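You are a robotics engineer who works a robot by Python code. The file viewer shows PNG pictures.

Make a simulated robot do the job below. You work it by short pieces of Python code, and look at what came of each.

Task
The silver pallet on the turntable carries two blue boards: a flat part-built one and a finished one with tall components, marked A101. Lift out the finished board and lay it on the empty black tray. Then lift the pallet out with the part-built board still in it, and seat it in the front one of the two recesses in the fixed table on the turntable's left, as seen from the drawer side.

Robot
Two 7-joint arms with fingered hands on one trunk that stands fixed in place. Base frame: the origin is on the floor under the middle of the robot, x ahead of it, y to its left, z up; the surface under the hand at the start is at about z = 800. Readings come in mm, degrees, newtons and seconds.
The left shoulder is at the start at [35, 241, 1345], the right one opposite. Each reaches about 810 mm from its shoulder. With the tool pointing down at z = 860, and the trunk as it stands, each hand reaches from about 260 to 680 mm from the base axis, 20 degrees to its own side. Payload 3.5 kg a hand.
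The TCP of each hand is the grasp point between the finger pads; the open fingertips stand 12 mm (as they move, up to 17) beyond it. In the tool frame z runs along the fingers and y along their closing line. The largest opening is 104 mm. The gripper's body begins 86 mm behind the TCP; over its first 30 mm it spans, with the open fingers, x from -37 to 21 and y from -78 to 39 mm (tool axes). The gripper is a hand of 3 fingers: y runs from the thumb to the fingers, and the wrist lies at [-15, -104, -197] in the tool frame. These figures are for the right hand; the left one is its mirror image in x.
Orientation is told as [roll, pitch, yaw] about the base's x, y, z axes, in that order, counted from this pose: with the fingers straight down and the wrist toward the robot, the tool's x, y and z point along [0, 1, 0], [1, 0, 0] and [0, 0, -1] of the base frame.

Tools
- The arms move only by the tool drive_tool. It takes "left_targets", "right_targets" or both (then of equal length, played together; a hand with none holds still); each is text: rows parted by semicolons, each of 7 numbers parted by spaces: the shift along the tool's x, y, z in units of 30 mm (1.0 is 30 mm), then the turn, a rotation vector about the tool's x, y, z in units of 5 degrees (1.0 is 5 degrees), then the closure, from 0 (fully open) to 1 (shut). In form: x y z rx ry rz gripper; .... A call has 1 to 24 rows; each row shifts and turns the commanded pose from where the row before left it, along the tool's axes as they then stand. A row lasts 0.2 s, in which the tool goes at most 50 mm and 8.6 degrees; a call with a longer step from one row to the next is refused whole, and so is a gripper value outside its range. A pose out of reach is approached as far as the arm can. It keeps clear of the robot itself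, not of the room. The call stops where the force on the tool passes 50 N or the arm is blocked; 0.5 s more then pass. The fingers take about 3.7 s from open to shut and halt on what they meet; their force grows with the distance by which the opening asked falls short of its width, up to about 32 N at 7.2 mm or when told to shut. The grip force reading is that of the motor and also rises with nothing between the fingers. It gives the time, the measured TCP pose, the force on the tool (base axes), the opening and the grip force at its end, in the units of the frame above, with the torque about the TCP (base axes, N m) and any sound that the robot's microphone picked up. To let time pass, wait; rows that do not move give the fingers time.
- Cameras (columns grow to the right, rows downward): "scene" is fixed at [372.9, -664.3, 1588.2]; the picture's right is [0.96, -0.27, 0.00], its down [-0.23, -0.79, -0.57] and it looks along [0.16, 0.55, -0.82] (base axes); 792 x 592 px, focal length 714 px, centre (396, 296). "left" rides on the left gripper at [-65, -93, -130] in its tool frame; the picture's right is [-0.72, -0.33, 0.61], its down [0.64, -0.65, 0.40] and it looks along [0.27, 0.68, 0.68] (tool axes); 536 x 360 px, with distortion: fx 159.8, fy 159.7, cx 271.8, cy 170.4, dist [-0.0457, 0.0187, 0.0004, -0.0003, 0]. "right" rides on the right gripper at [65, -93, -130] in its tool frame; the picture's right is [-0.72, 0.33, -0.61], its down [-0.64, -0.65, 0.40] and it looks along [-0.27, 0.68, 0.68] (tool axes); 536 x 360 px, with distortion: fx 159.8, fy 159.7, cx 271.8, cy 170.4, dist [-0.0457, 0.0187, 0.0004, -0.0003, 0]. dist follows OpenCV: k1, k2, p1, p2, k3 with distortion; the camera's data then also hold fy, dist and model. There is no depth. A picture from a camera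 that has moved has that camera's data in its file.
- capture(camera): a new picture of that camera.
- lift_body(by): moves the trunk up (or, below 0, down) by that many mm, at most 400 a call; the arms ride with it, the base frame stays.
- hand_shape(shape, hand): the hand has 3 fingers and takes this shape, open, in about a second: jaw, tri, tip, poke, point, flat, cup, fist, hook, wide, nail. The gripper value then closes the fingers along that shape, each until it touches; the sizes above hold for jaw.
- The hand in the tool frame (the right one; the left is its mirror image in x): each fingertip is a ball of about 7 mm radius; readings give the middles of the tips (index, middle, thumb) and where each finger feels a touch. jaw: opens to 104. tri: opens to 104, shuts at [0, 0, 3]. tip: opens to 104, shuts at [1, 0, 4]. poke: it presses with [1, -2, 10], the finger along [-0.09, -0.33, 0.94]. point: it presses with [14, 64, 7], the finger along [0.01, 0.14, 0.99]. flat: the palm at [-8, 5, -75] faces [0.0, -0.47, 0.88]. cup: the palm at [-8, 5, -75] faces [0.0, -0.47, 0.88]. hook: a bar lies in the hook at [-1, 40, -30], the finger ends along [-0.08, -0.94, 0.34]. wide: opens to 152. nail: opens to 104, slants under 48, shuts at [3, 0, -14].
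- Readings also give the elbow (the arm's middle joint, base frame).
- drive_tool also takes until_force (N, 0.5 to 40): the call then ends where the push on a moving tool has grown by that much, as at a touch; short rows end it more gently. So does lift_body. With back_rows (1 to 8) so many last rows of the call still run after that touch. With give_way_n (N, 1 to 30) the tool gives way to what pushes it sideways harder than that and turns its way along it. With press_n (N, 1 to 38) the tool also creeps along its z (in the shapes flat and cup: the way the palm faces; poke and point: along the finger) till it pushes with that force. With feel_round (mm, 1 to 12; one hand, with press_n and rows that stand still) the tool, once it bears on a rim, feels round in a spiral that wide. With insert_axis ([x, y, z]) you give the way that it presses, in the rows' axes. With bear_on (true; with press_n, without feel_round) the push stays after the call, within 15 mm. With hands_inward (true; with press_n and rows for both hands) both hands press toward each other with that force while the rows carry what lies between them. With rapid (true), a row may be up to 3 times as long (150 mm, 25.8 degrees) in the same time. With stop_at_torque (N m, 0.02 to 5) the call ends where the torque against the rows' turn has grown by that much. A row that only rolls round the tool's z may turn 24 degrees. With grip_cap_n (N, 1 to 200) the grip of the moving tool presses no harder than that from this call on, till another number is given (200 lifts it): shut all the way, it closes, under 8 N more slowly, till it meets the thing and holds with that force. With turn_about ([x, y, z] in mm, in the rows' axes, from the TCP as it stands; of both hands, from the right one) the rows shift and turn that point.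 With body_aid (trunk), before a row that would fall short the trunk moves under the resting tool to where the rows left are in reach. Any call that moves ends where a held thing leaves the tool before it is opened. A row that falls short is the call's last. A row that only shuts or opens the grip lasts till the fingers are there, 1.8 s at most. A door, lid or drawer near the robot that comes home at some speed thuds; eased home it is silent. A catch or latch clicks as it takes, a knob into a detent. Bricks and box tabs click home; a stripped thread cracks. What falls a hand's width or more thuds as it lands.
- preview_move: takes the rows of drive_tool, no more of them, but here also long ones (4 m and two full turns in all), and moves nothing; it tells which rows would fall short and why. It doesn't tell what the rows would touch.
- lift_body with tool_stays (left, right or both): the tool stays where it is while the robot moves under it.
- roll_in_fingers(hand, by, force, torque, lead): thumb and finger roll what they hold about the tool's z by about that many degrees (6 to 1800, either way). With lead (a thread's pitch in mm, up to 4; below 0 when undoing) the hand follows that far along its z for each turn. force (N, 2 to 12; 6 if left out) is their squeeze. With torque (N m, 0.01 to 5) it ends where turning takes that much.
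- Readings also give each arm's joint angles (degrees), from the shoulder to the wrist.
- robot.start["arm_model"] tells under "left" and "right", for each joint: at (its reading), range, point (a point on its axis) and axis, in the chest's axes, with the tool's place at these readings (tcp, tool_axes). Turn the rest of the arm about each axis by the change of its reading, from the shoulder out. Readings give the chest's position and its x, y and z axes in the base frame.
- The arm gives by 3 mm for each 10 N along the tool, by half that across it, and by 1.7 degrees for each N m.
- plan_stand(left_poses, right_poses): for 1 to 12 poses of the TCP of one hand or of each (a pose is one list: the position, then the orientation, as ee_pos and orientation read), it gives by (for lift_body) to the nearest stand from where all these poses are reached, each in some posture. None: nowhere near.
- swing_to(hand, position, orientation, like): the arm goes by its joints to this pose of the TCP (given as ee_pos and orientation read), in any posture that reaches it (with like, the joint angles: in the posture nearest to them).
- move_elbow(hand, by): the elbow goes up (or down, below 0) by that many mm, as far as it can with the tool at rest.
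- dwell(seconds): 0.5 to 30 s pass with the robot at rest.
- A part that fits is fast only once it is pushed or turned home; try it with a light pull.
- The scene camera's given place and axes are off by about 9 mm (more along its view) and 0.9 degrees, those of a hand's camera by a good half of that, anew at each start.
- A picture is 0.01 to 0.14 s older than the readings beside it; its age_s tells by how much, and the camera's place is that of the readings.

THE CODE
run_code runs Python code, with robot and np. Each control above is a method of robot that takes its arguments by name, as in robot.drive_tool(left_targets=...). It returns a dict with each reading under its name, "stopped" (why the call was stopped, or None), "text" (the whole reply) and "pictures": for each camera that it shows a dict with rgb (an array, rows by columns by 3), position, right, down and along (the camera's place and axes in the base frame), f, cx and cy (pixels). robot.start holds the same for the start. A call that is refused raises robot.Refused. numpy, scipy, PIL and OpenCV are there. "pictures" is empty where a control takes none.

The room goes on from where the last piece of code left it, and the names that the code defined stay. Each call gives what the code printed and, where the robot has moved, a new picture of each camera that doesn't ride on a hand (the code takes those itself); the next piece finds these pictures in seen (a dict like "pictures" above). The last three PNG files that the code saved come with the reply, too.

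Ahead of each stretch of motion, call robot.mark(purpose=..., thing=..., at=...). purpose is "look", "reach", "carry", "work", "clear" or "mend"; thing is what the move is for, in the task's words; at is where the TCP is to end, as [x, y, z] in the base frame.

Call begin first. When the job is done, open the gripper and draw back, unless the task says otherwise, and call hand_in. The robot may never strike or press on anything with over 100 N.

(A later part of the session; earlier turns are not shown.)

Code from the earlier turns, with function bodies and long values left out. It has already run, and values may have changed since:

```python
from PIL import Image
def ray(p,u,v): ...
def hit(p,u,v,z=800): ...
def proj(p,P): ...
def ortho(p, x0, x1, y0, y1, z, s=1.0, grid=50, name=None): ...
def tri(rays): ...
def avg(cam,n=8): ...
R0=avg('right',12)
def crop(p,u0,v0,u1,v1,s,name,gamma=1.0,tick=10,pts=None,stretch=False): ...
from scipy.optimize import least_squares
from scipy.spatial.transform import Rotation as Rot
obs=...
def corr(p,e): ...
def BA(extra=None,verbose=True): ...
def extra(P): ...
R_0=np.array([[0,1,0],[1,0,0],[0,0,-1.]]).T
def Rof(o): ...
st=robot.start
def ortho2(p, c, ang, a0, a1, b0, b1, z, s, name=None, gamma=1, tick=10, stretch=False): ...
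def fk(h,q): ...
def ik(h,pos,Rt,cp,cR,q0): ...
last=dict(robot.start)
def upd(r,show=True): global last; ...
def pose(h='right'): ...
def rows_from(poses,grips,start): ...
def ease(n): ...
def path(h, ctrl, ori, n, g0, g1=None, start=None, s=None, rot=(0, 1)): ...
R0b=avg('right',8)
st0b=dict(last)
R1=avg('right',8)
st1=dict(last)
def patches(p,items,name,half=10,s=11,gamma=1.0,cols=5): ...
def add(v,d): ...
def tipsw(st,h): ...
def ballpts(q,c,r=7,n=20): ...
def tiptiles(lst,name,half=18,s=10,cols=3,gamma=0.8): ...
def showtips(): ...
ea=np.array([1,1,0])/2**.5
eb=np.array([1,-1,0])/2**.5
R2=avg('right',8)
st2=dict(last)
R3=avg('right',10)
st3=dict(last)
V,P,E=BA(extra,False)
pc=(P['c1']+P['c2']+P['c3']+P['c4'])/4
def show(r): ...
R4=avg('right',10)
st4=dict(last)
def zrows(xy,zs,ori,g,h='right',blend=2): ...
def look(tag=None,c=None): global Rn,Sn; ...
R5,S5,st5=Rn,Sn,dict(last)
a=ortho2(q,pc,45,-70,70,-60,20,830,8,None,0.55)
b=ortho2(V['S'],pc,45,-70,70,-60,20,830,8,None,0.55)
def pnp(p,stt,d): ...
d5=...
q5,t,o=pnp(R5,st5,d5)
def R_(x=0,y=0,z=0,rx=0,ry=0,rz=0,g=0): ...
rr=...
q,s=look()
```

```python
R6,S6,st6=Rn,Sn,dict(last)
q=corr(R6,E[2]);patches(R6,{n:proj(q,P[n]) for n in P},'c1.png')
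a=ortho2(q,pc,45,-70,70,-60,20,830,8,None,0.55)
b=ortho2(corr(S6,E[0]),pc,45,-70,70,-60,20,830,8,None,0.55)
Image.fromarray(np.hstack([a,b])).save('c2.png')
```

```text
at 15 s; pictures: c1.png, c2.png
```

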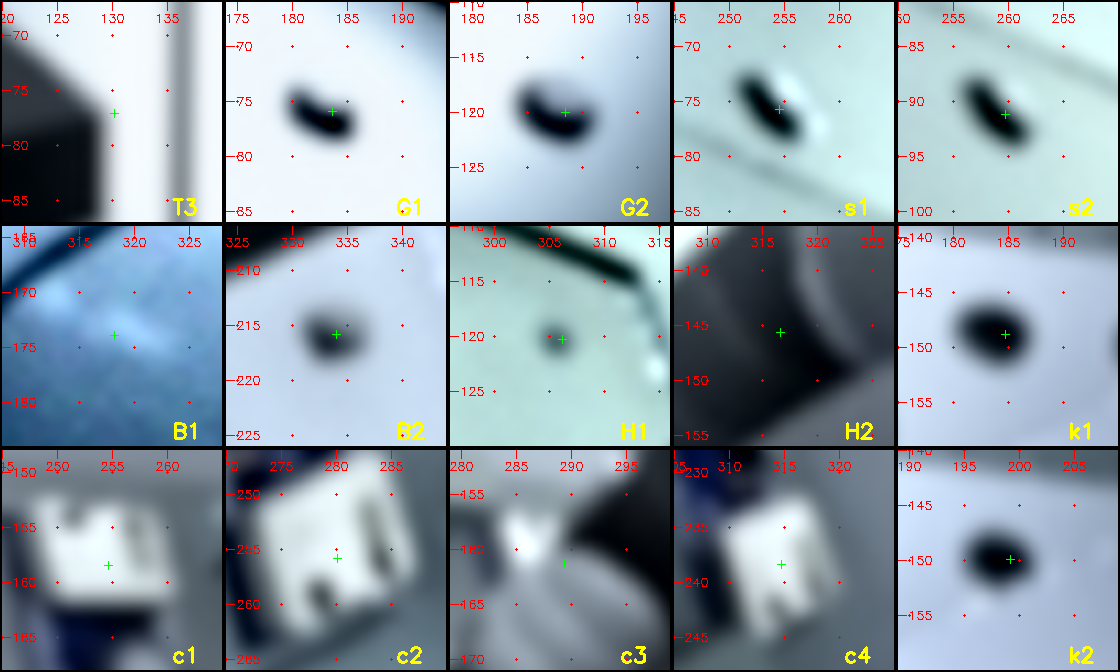

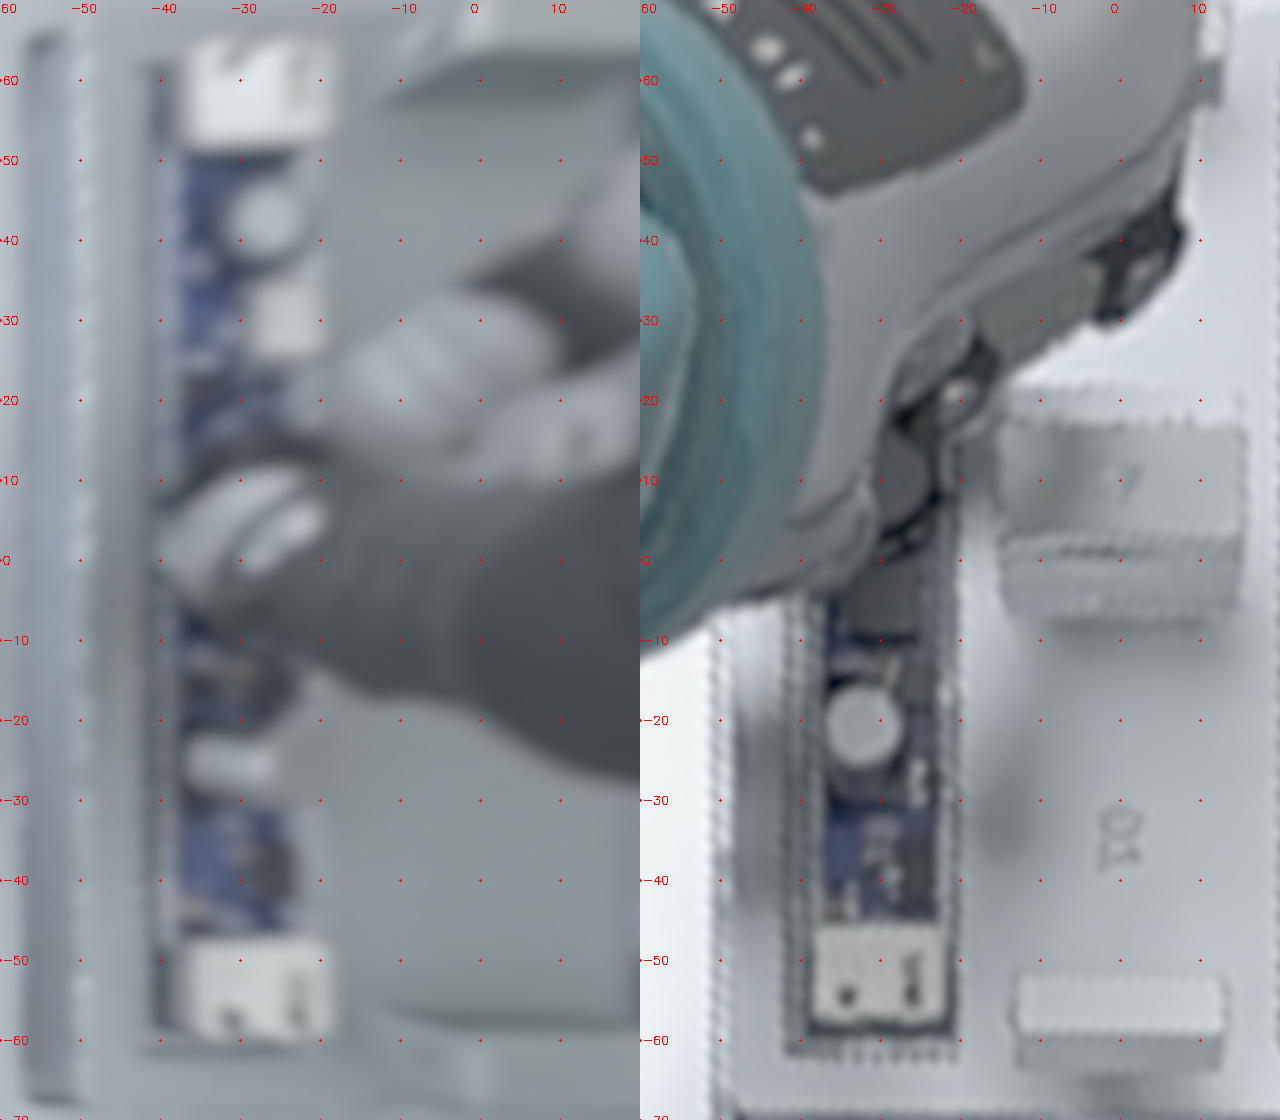

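```python
d6={'T3':(129.3,77.2),'G1':(182.7,75.9),'G2':(187.6,119.8),'s1':(254.2,75.6),'s2':(259.3,90.9),'H1':(305.6,120.3),'k1':(183.6,148.8),'k2':(198.1,149.9),'c4':(314.4,238.6),'B2':(333.7,215.9)}
q6,t,o=pnp(R6,st6,d6)
s6=corr(S6,E[0])
X=pc+(-51.3)*ea+(-30.1)*eb;X[2]=830
print(tri([ray(q6,279.9,254.3),ray(s6,*proj(s6,X))]),P['c2'])
for z in (833.7,834.7,835.7): print(hit(q6,254.4,157.2,z)-P['c1'],hit(q6,279.9,254.3,z)-P['c2'])
```

```text
pnp tcp [ 606.2 -403.7  847.8] [-0.12 -0.    0.79] read [605.7, -403.0, 847.5] [-0.2, 0.0, 0.8] rms 0.147
(array([ 566.12672743, -445.16290013,  834.09847701]), [0.1, 0.1]) [ 564.54441864 -445.45959141  833.48602577]
[ 2.27346347  0.24080128 -0.11372172] [1.68751923 0.0027842  0.21397423]
[1.27721008 0.4202725  0.88627828] [1.26101317 0.74899729 1.21397423]
[0.28095669 0.59974372 1.88627828] [0.83450711 1.49521038 2.21397423]
at 15 s; pictures: none, as the robot has not moved
```

```python
def camR(p):
    U,_,Vt=np.linalg.svd(np.array([p['right'],p['down'],p['along']]).T);return U@Vt
for p,s_ in [(R0,st),(R0b,st0b),(R1,st1),(R2,st2),(R3,st3),(R4,st4),(R5,st5),(R6,st6)]:
    Rt=Rof(s_['right_orientation']);print((Rt.T@(p['position']-np.array(s_['right_ee_pos']))).round(1),Rot.from_matrix(Rt.T@camR(p)).as_rotvec(degrees=True).round(2))
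r=robot.capture(camera='right');print({k:v for k,v in r.items() if k!='pictures'},r['pictures']['right']['position'],R6['position'])
```

```text
[  65.   -94.1 -128.4] [-39.09  48.03 134.28]
[  64.9  -94.2 -128.4] [-39.1   48.04 134.29]
[  66.3  -92.8 -130.2] [-39.06  47.86 134.39]
[  65.1  -94.1 -129.7] [-39.02  48.09 134.27]
[  64.7  -92.4 -129.3] [-38.87  47.72 134.53]
[  64.7  -92.6 -129.2] [-38.89  47.75 134.47]
[  64.4  -94.1 -130.5] [-38.85  48.13 134.21]
[  66.4  -92.7 -128.2] [-39.01  47.82 134.32]
{'stopped': None, 'text': 'taken', 'taken': ''} [ 512.1 -337.5  975.5] [ 512.1 -337.5  975.5]
at 15 s; pictures: none, as the robot has not moved
```

```python
MP=np.array([65.2,-93.4,-129.3]);MR=Rot.from_rotvec([-39.0,47.93,134.35],degrees=True).as_matrix()
MPc=MP+MR@E[2][:3];MRc=MR@Rot.from_rotvec(np.radians(E[2][3:])).as_matrix()
toolcam=dict(R6);toolcam['position']=MPc;toolcam['right'],toolcam['down'],toolcam['along']=MRc.T
def tcp_of(q):
    Rt=camR(q)@MRc.T;return q['position']-Rt@MPc,Rot.from_matrix(Rt@R_0.T).as_euler('xyz',degrees=True)
print(tcp_of(q5),tcp_of(q6))
def look(box=(190,120,340,280),sc=7):
    global Rn,Sn
    Rn=avg('right',8);Sn=avg('scene',8)
    q=corr(Rn,E[2]);tw=tipsw(last,'right');s=corr(Sn,E[0])
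    crop(Rn,*box,sc,'c1.png',0.6,pts=proj(toolcam,np.array(last['right_fingertips'])))
    u,v=proj(s,pose()[0]).astype(int)
    crop(Sn,u-80,v-80,u+80,v+80,6,'c2.png',0.6,pts=proj(s,tw))
    print('by camera place',*[np.round(x,1) for x in tcp_of(q)])
    return q,s
rr='; '.join([R_(g=0.805),R_(x=0.7,y=-1.0,z=0.8,g=0.805)]+[R_(z=0.7,g=0.805)]*6)
r=show(robot.drive_tool(right_targets=rr,until_force=3))
q,s=look()
```

```text
(array([ 607.20405372, -402.3434908 ,  846.36394048]), array([-0.30541869, -0.01489361, -6.03082363])) (array([ 606.82064207, -402.64598087,  846.61671229]), array([-0.17246962,  0.07182213,  0.82024261]))
clock: 17.4
right_ee_pos: [606.8, -401.5, 842.0]
right_orientation: [-0.2, 0.0, 0.8]
right_contact_force: [-0.6, 0.3, 1.5]
right_wrist_torque: [0.0, 0.04, 0.01]
right_grip_width: 18.9
right_grasp_force: 0.0
right_shape: tip
right_fingertips: [[0.8, 14.3, 3.2], [-8.0, -2.8, -54.3], [-0.1, -14.2, 2.8]]
right_touch: [-, -, [2.3, -18.4, 10.9]]
right_joint angles: [47.6, 47.1, -16.3, 91.8, 45.4, -77.3, 11.9]
right_elbow: [240.5, -458.1, 943.7]
right joints allow a turn about the tool's z of: [80.0, -80.0]
chest position: [79.6, 0.2, 1106.9]
by camera place [ 607.3 -402.6  842.2] [-0.1 -0.   0.8]
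at 17 s; pictures: scene, c1.png, c2.png
```

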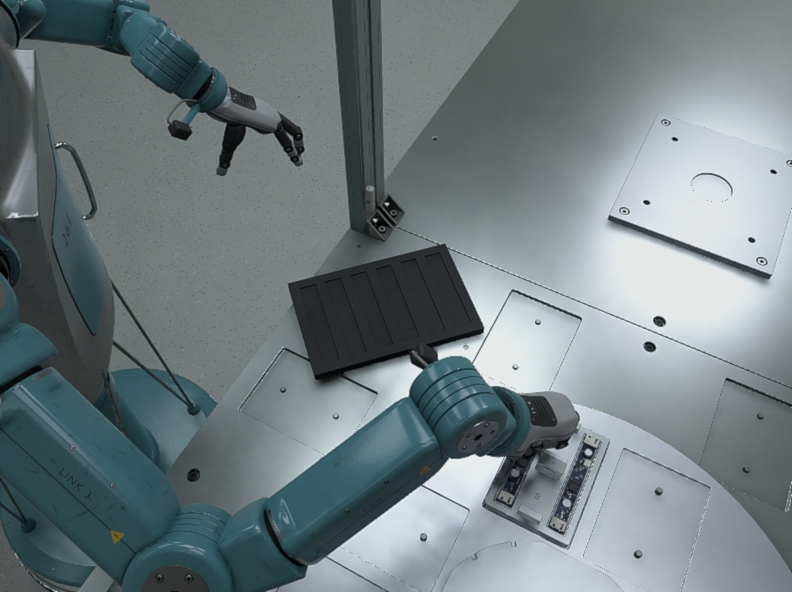

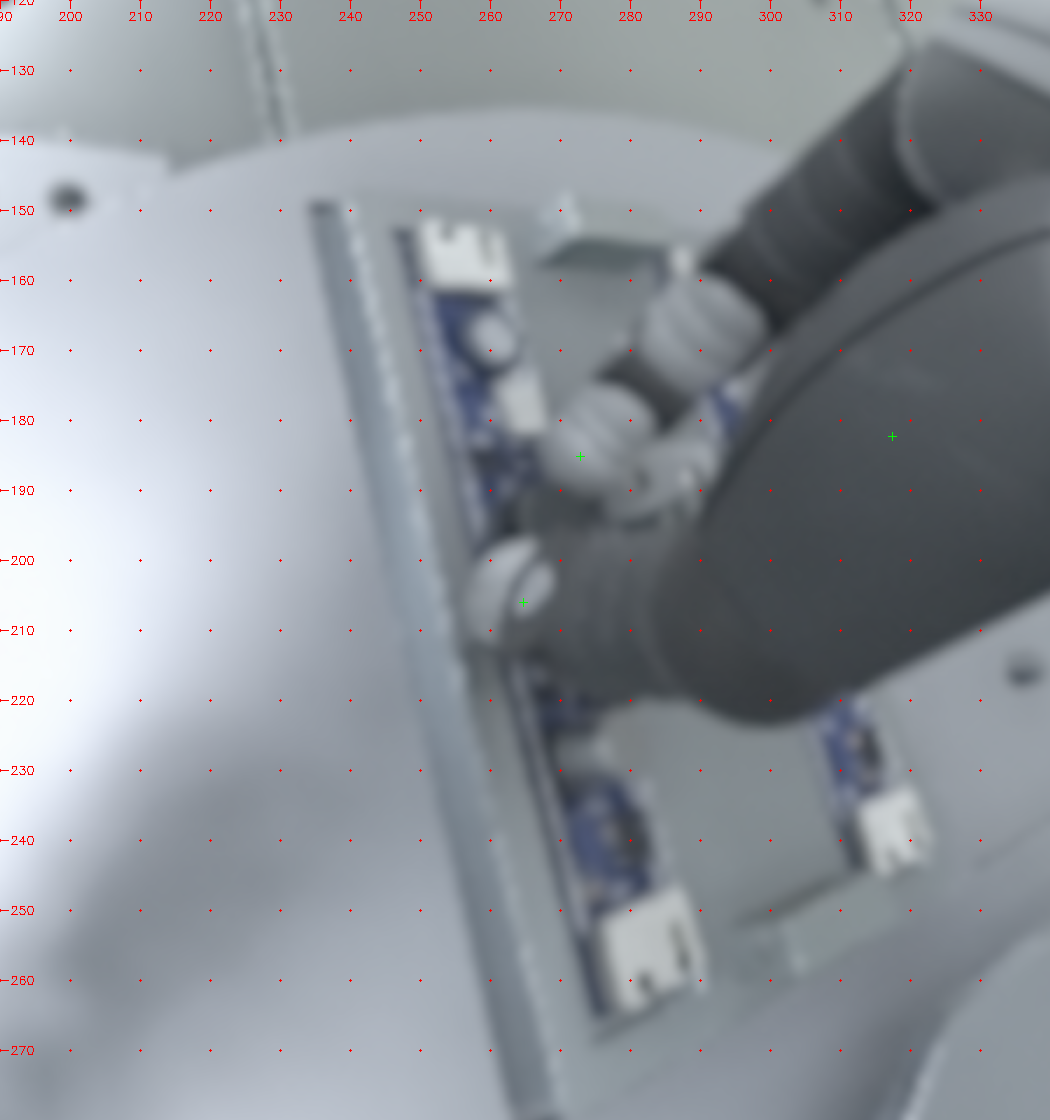

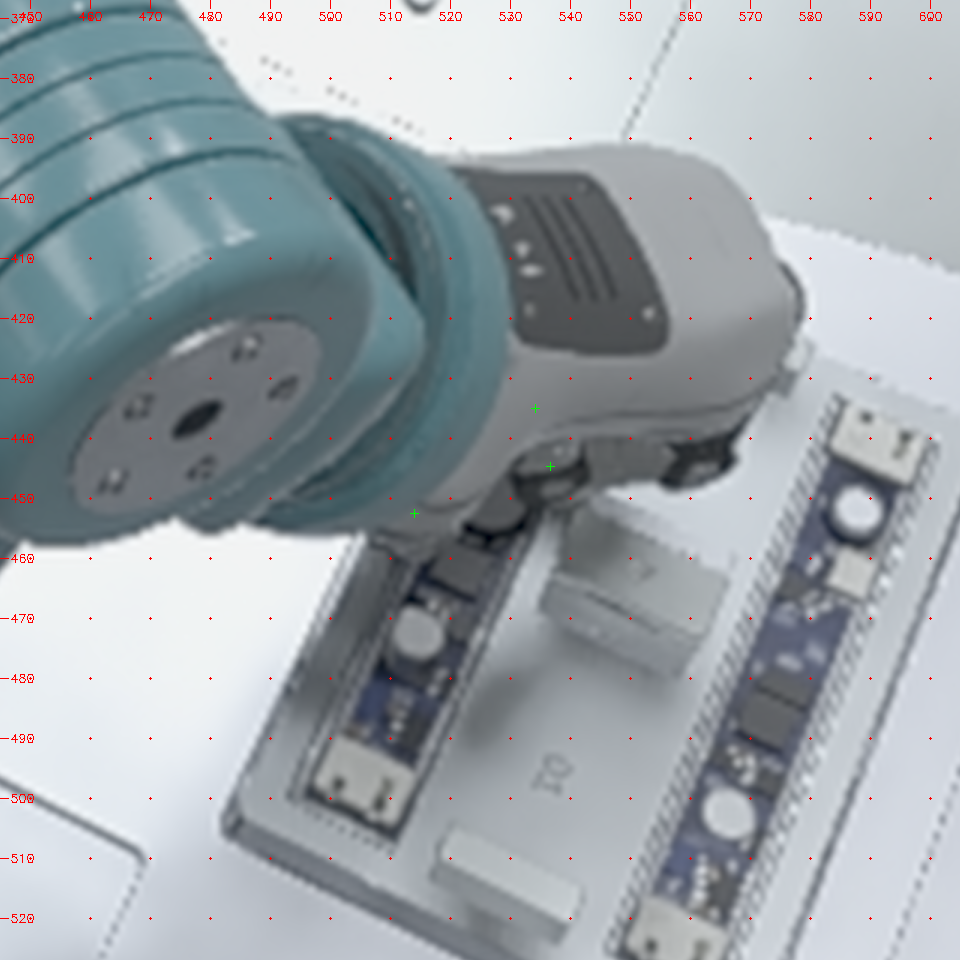

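```python
r=show(robot.drive_tool(right_targets='; '.join([R_(g=1),R_(g=1)]),grip_cap_n=7))
q,s=look()
```

```text
clock: 18.7
right_ee_pos: [606.5, -401.4, 841.9]
right_orientation: [-0.2, 0.0, 0.8]
right_contact_force: [-0.7, 0.8, 2.2]
right_mean force: [-0.61, 0.13, 2.4]
right_wrist_torque: [0.0, 0.03, 0.01]
right_grip_width: 13.1
right_grasp_force: 6.9
right_shape: tip
right_fingertips: [[1.2, 12.1, 4.1], [-9.7, -4.3, -52.2], [-0.3, -12.7, 1.8]]
right_touch: [[0.2, 7.5, 4.0], -, [-0.5, -8.7, 4.2]]
right_joint angles: [47.6, 47.1, -16.3, 91.8, 45.4, -77.3, 11.9]
right_elbow: [240.5, -458.1, 943.7]
right joints allow a turn about the tool's z of: [80.0, -80.0]
chest position: [79.5, 0.2, 1106.9]
by camera place [ 606.9 -402.5  842.1] [-0.1  0.   0.8]
at 19 s; pictures: scene, c1.png, c2.png
```

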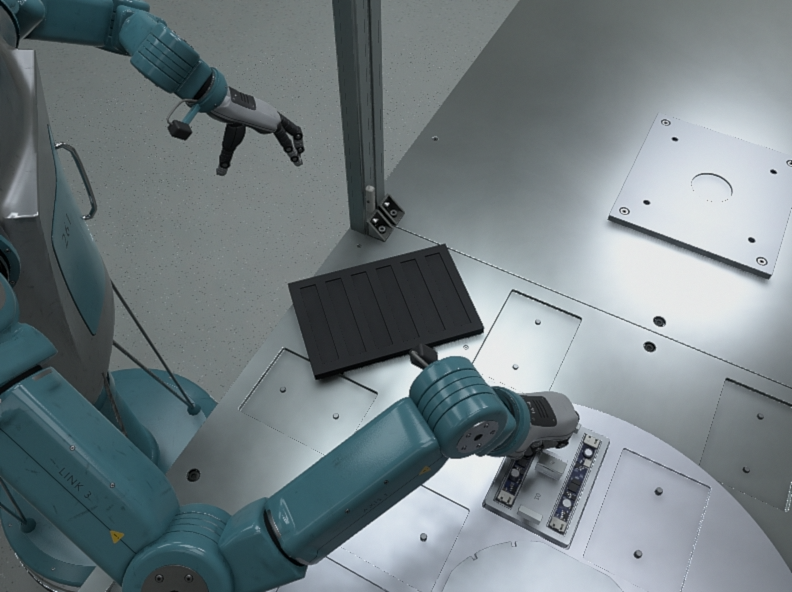

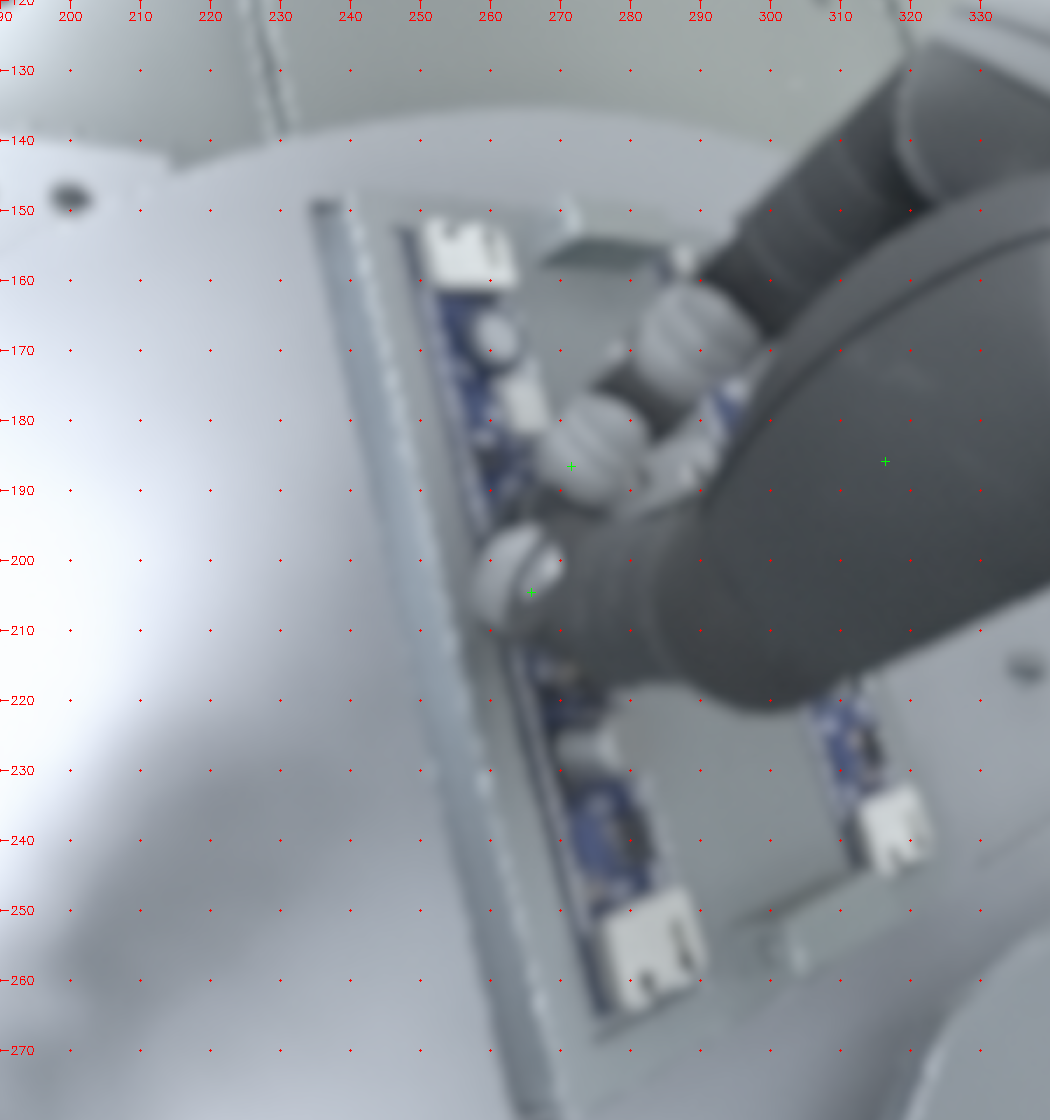

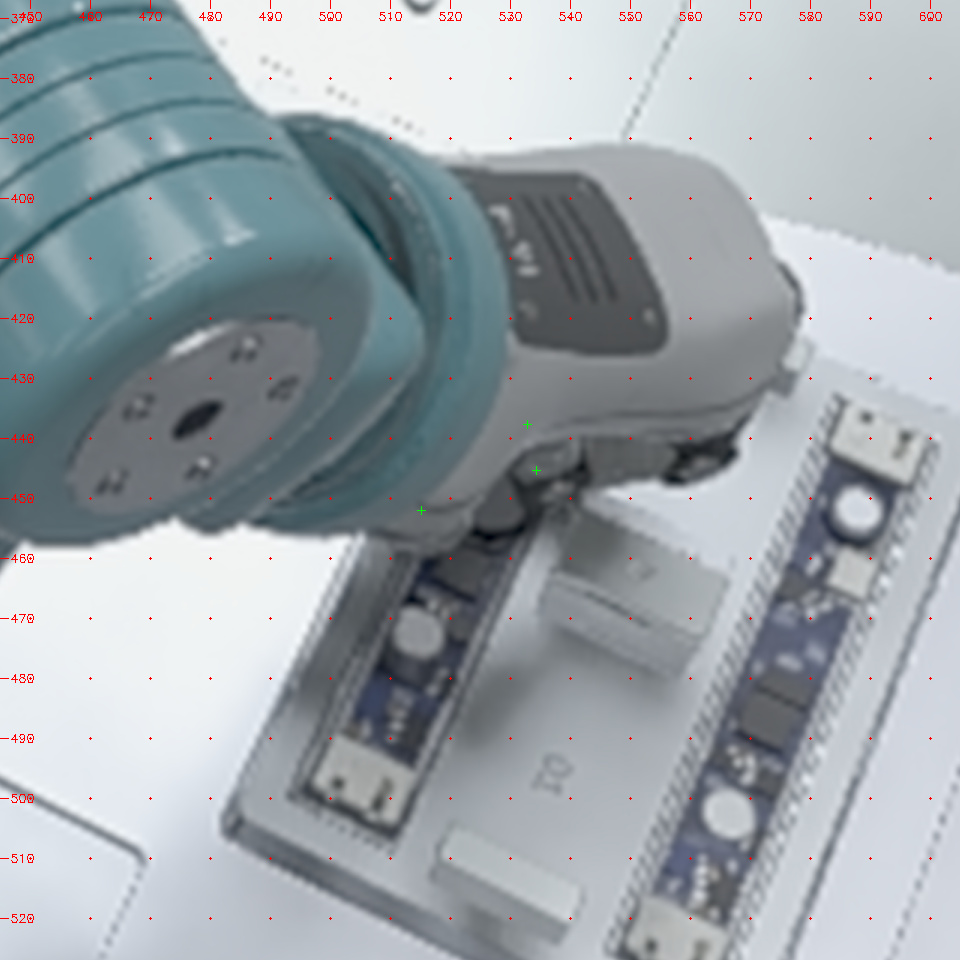

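```python
R7,S7,st7=Rn,Sn,dict(last)
tc=(P['T1']+P['T2']+P['T3']+P['T4'])/4
ta=np.array([np.cos(np.radians(0.9)),np.sin(np.radians(0.9)),0]);slot=tc+54*ta;print(slot)
robot.mark(purpose='carry',thing='finished board A101',at=[float(slot[0]),float(slot[1]+6.5),823])
rr='; '.join([R_(z=-d,g=1) for d in (1.5,3,5,7,7,5)])
r=show(robot.drive_tool(right_targets=rr))
q,s=look()
```

```text
[ 567.24975448 -146.26845413  812.42266171]
clock: 20.3
right_ee_pos: [605.5, -400.9, 869.7]
right_orientation: [-0.2, 0.0, 0.8]
right_contact_force: [0.2, -0.8, -0.5]
right_wrist_torque: [-0.01, -0.01, 0.02]
right_grip_width: 13.7
right_grasp_force: 3.2
right_shape: tip
right_fingertips: [[0.0, 13.3, 3.1], [-8.8, -3.6, -54.9], [-0.3, -12.7, 1.8]]
right_touch: [[-0.1, 8.5, 4.0], -, [-1.3, -8.1, 3.2]]
right_joint angles: [50.7, 47.7, -16.0, 93.0, 46.6, -81.1, 12.3]
right_elbow: [251.2, -456.9, 952.6]
right joints allow a turn about the tool's z of: [70.0, -80.0]
chest position: [79.7, 0.1, 1106.9]
by camera place [ 605.5 -401.3  869.9] [-0.2  0.1  0.8]
at 20 s; pictures: scene, c1.png, c2.png
```

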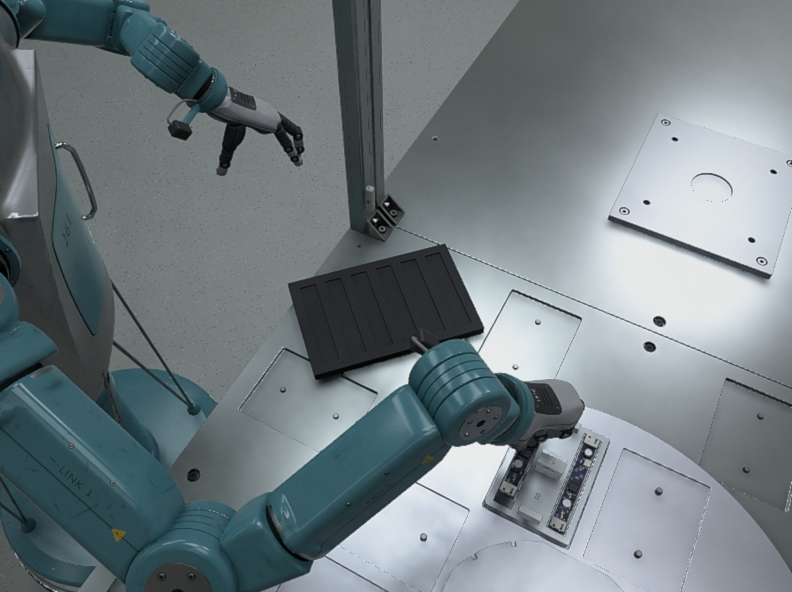

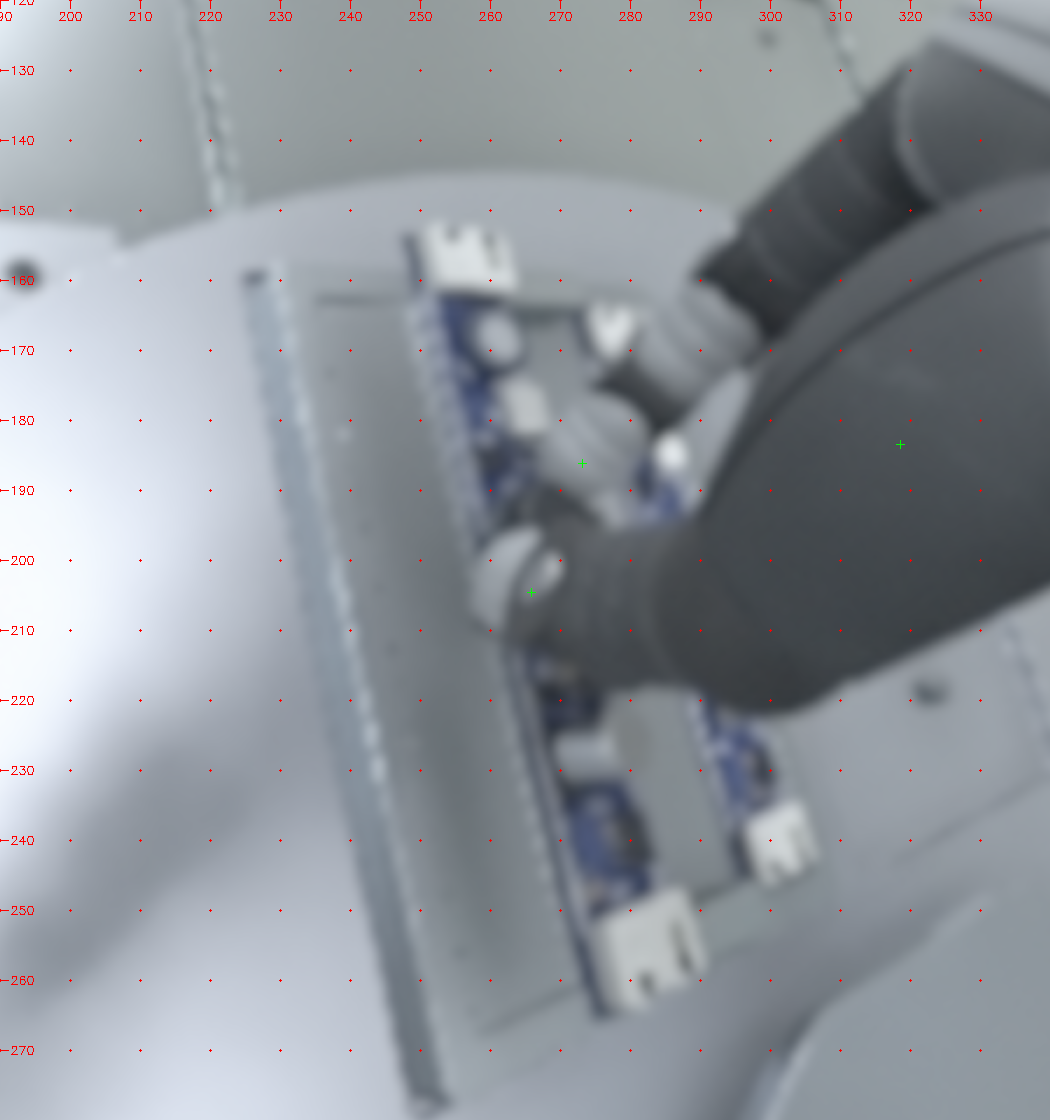

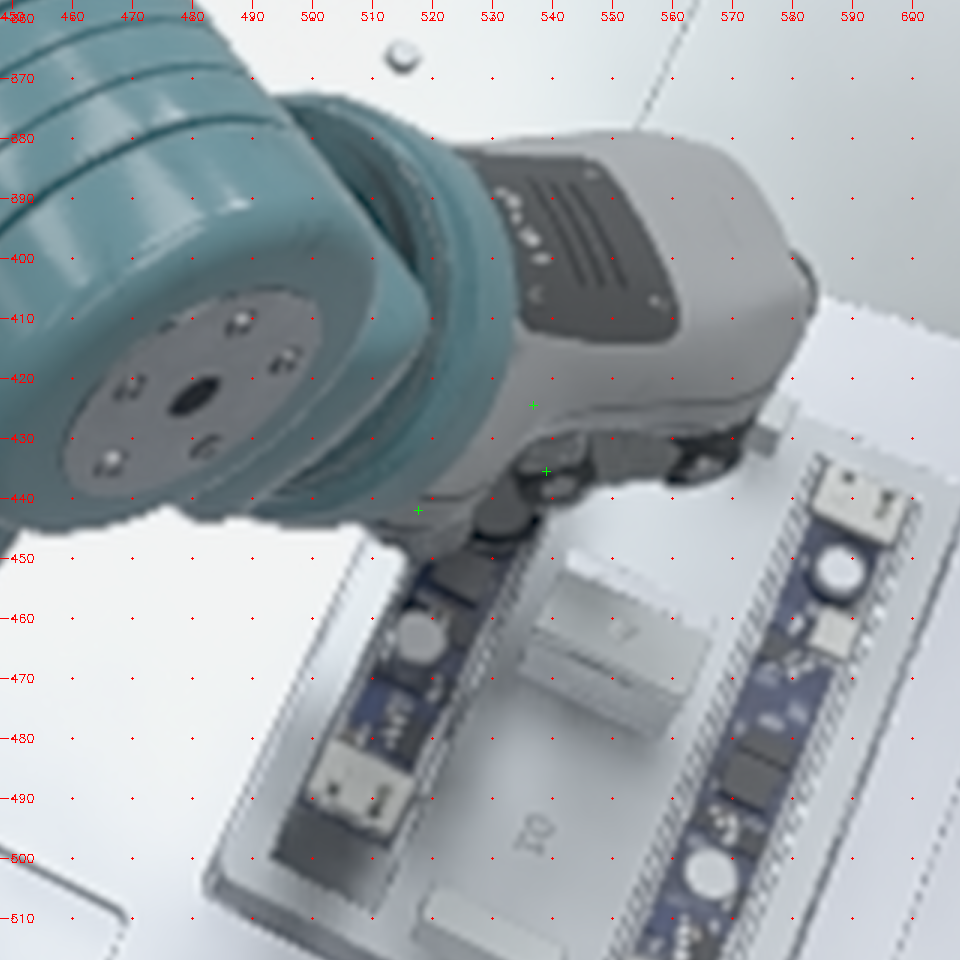

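```python
R8=Rn
b1=hit(toolcam,256.9,156.7,8);b2=hit(toolcam,283,254.8,8);print(b1,b2,np.linalg.norm(b1-b2))
bc=(b1+b2)/2;bd=b1-b2;bang=np.degrees(np.arctan2(bd[0],bd[1]));print(bc,bang)
tang=np.mean([np.degrees(np.arctan2(*(P['T2']-P['T1'])[1::-1])),np.degrees(np.arctan2(*(P['T3']-P['T4'])[1::-1]))]);print(tang)
yawT=tang+90-bang
goal=slot-Rof([0,0,yawT])@bc;print(goal,yawT)
rr=path('right',[[598,-385,900],[goal[0]+3,goal[1]-25,895],[goal[0],goal[1],838]],[0,0,yawT],15,1,rot=(0.12,0.92))
pv=robot.preview_move(right_targets=rr)['text'];print(pv)
if pv.startswith('every'):
    r=show(robot.drive_tool(right_targets=rr))
    q,s=look((170,100,370,310),5)
```

```text
[32.63732949 36.12433266  8.        ] [-42.11925618 -41.96066777   8.        ] 108.10094539010345
[-4.74096335 -2.91816756  8.        ] 43.752473163619264
0.8478345264953817
[ 565.76368735 -140.90337819  820.42266171] 47.09536136287611
every row is in reach
right fingertips at the last pose, as now bent (base frame): [[575.0, -132.0, 834.0], [570.0, -150.0, 893.0], [557.0, -151.0, 836.0]]
clock: 23.7
right_ee_pos: [564.4, -140.9, 836.9]
right_orientation: [0.1, 0.1, 47.3]
right_contact_force: [-0.7, 0.7, 0.2]
right_wrist_torque: [0.01, 0.02, -0.02]
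right_grip_width: 13.7
right_grasp_force: 2.9
right_shape: tip
right_fingertips: [[0.0, 13.3, 3.1], [-8.8, -3.6, -54.9], [-0.3, -12.7, 1.8]]
right_touch: [[0.2, 8.3, 3.5], -, [-0.8, -7.3, 3.4]]
right_joint angles: [55.0, 29.4, -33.6, 101.4, 54.4, -82.0, -6.1]
right_elbow: [298.4, -375.3, 919.7]
right joints allow a turn about the tool's z of: [80.0, -110.0]
chest position: [79.7, 0.1, 1106.8]
by camera place [ 564.4 -139.8  836.4] [ 0.2  0.2 47.3]
at 24 s; pictures: scene, c1.png, c2.png
```

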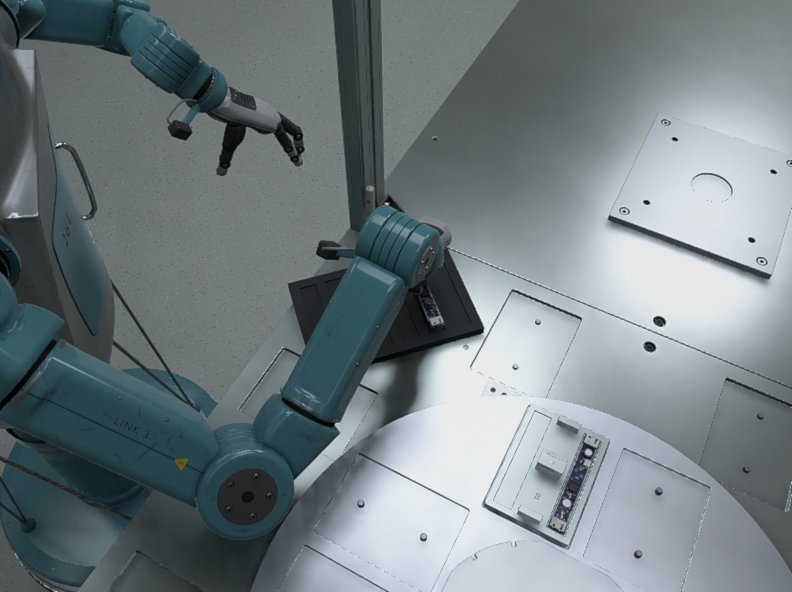

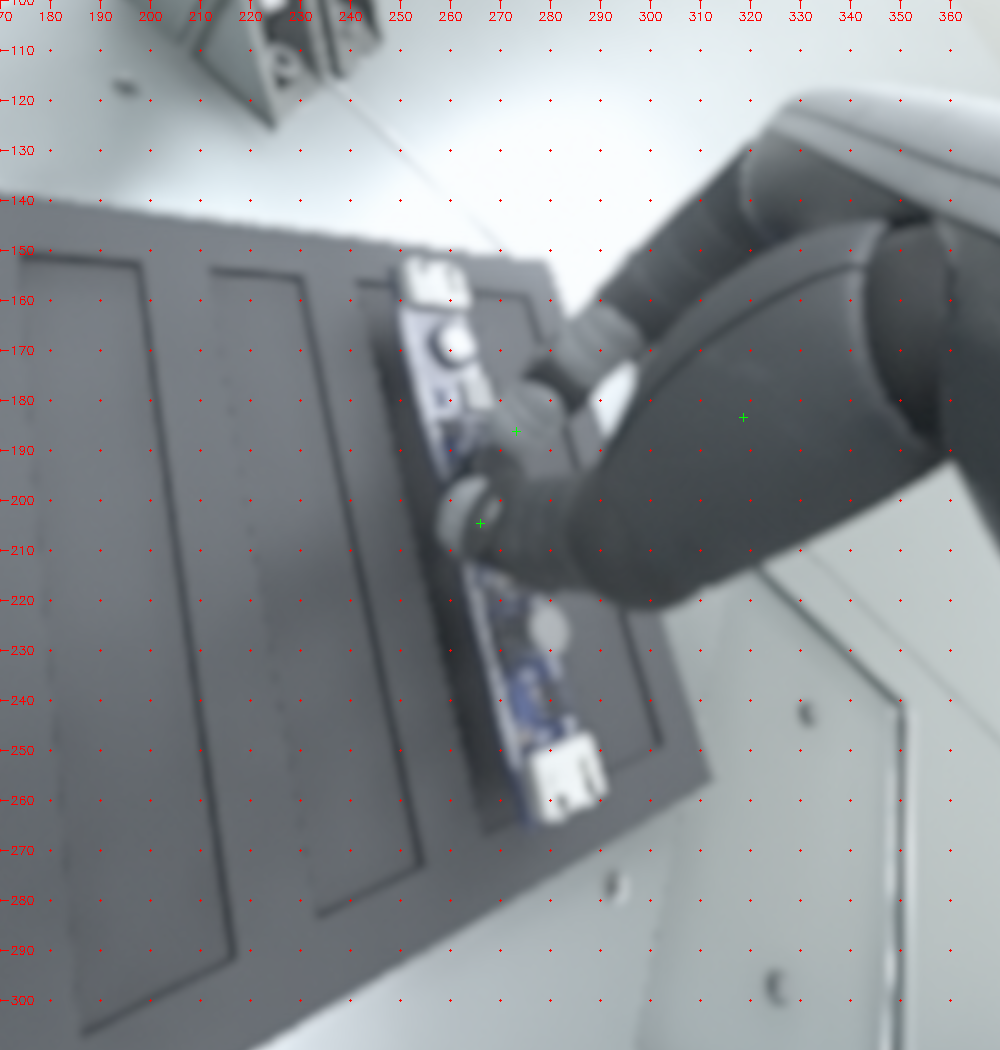

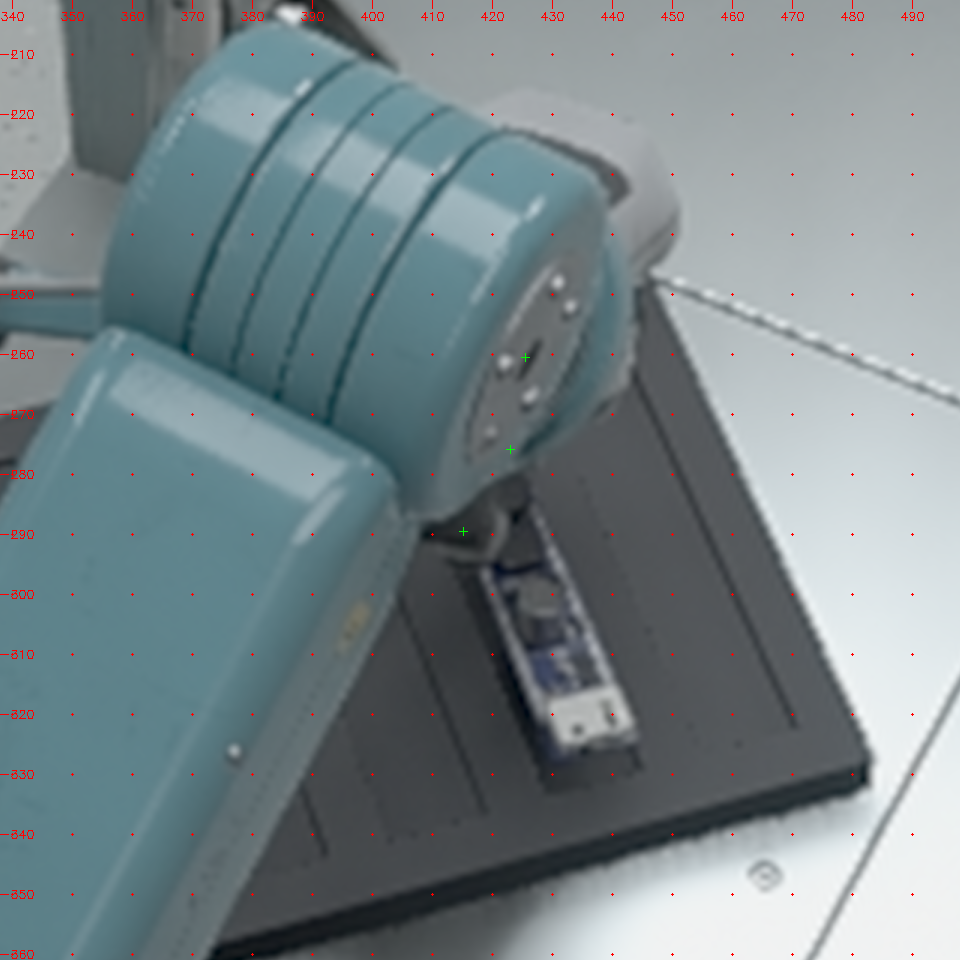

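```python
R9,S9,st9=Rn,Sn,dict(last)
a=ortho2(q,slot,90.85,-80,80,-60,70,812.4,5,None,0.5,stretch=True)
b=ortho2(q,slot,90.85,-80,80,-20,25,828.7,5,None,0.6)
c=ortho2(s,slot,90.85,-80,80,-20,25,828.7,5,None,0.6)
d=ortho2(V['S'],slot,90.85,-80,80,-20,25,812.4,5,None,0.4)
Image.fromarray(np.hstack([a,b,c,d])).save('c1.png')
patches(R9,{n:proj(q,P[n]) for n in P},'c2.png')
```

```text
at 24 s; pictures: c1.png, c2.png
```

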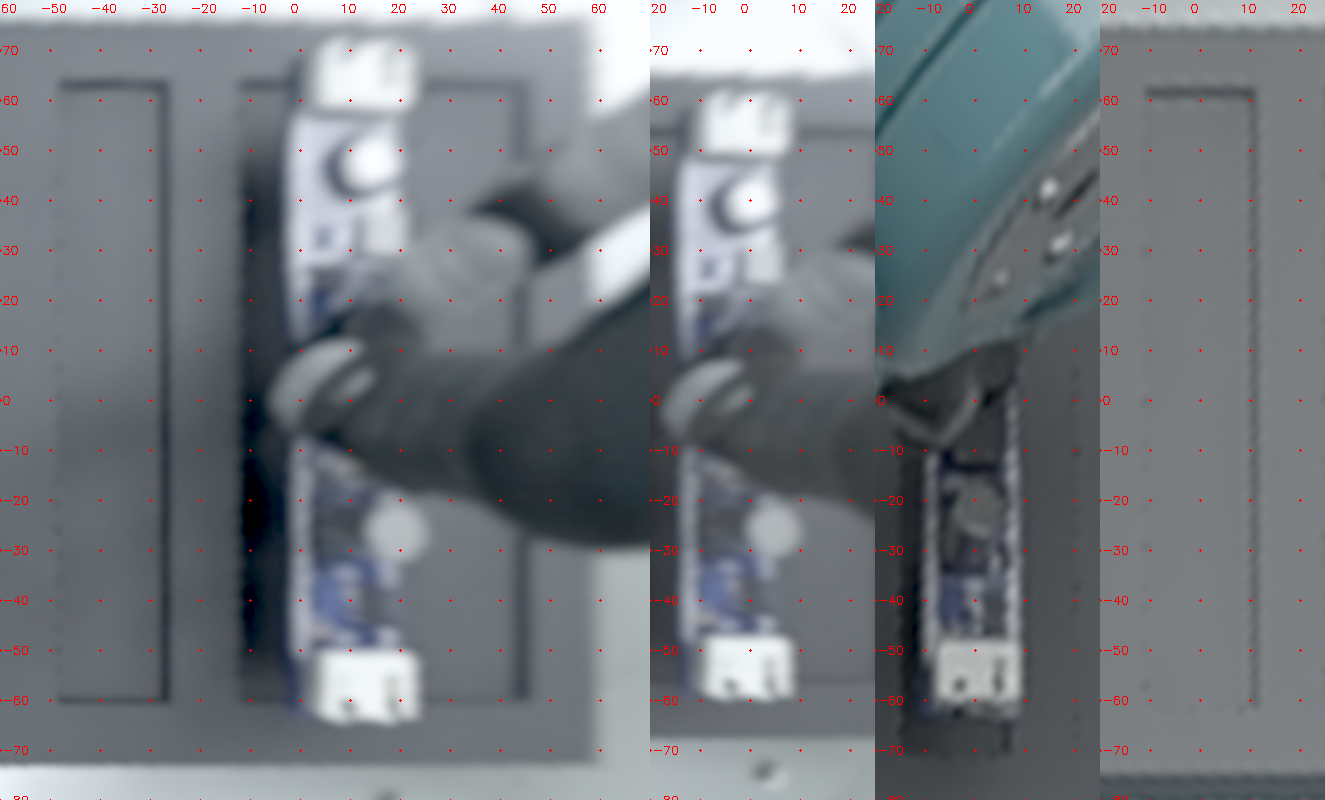

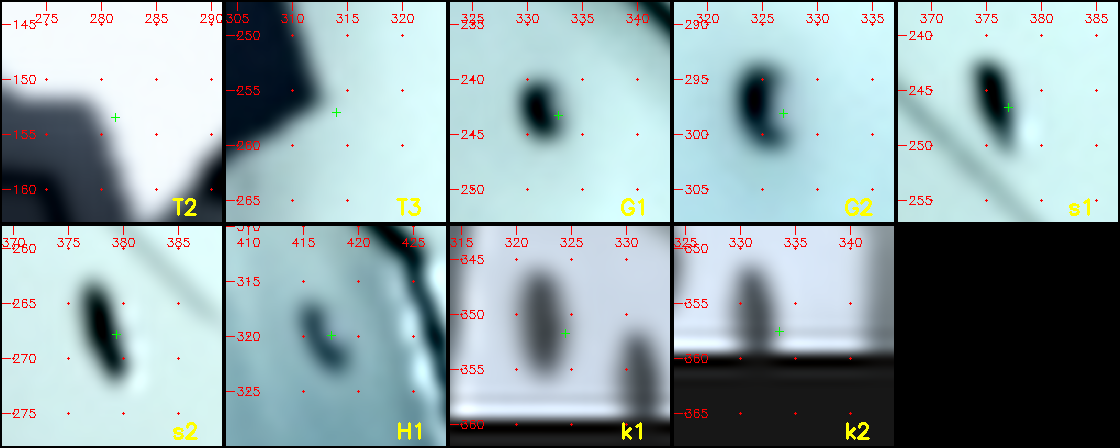

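```python
def W_(d,g,w=(0,0,0)):
    Rt=pose()[1];t=Rt.T@np.array(d,float);w=Rt.T@np.array(w,float);return R_(*t,*w,g=g)
rr='; '.join([W_([-0.15,0.35,-3],1),W_([-0.15,0.35,-3.5],1),W_([0,0,-2.5],1),W_([0,0,-1.5],1)]+[W_([0,0,-0.8],1)]*7)
r=show(robot.drive_tool(right_targets=rr,until_force=2))
q,s=look((170,100,370,310),5)
```

```text
clock: 25.8
right_ee_pos: [566.3, -140.0, 828.7]
right_orientation: [0.1, 0.0, 47.3]
right_contact_force: [0.4, 1.3, 0.2]
right_wrist_torque: [0.03, -0.05, -0.01]
right_grip_width: 12.3
right_grasp_force: 3.8
right_shape: tip
right_fingertips: [[0.7, 11.9, 5.0], [-9.0, -3.9, -54.5], [-1.8, -14.0, 3.2]]
right_touch: [[-0.3, 8.2, 4.7], -, [-0.3, -7.3, 3.5]]
right_joint angles: [53.9, 29.4, -33.9, 100.8, 53.8, -80.5, -6.8]
right_elbow: [297.1, -374.9, 914.7]
right joints allow a turn about the tool's z of: [80.0, -110.0]
chest position: [79.7, 0.1, 1106.8]
stopped in row 8 (right hand): the force on the tool changed by as much as was asked; the commanded pose now lies on the row's line, as far along as the tool got
by camera place [ 564.6 -140.9  828.5] [ 0.   0.1 47.3]
at 26 s; pictures: scene, c1.png, c2.png
```

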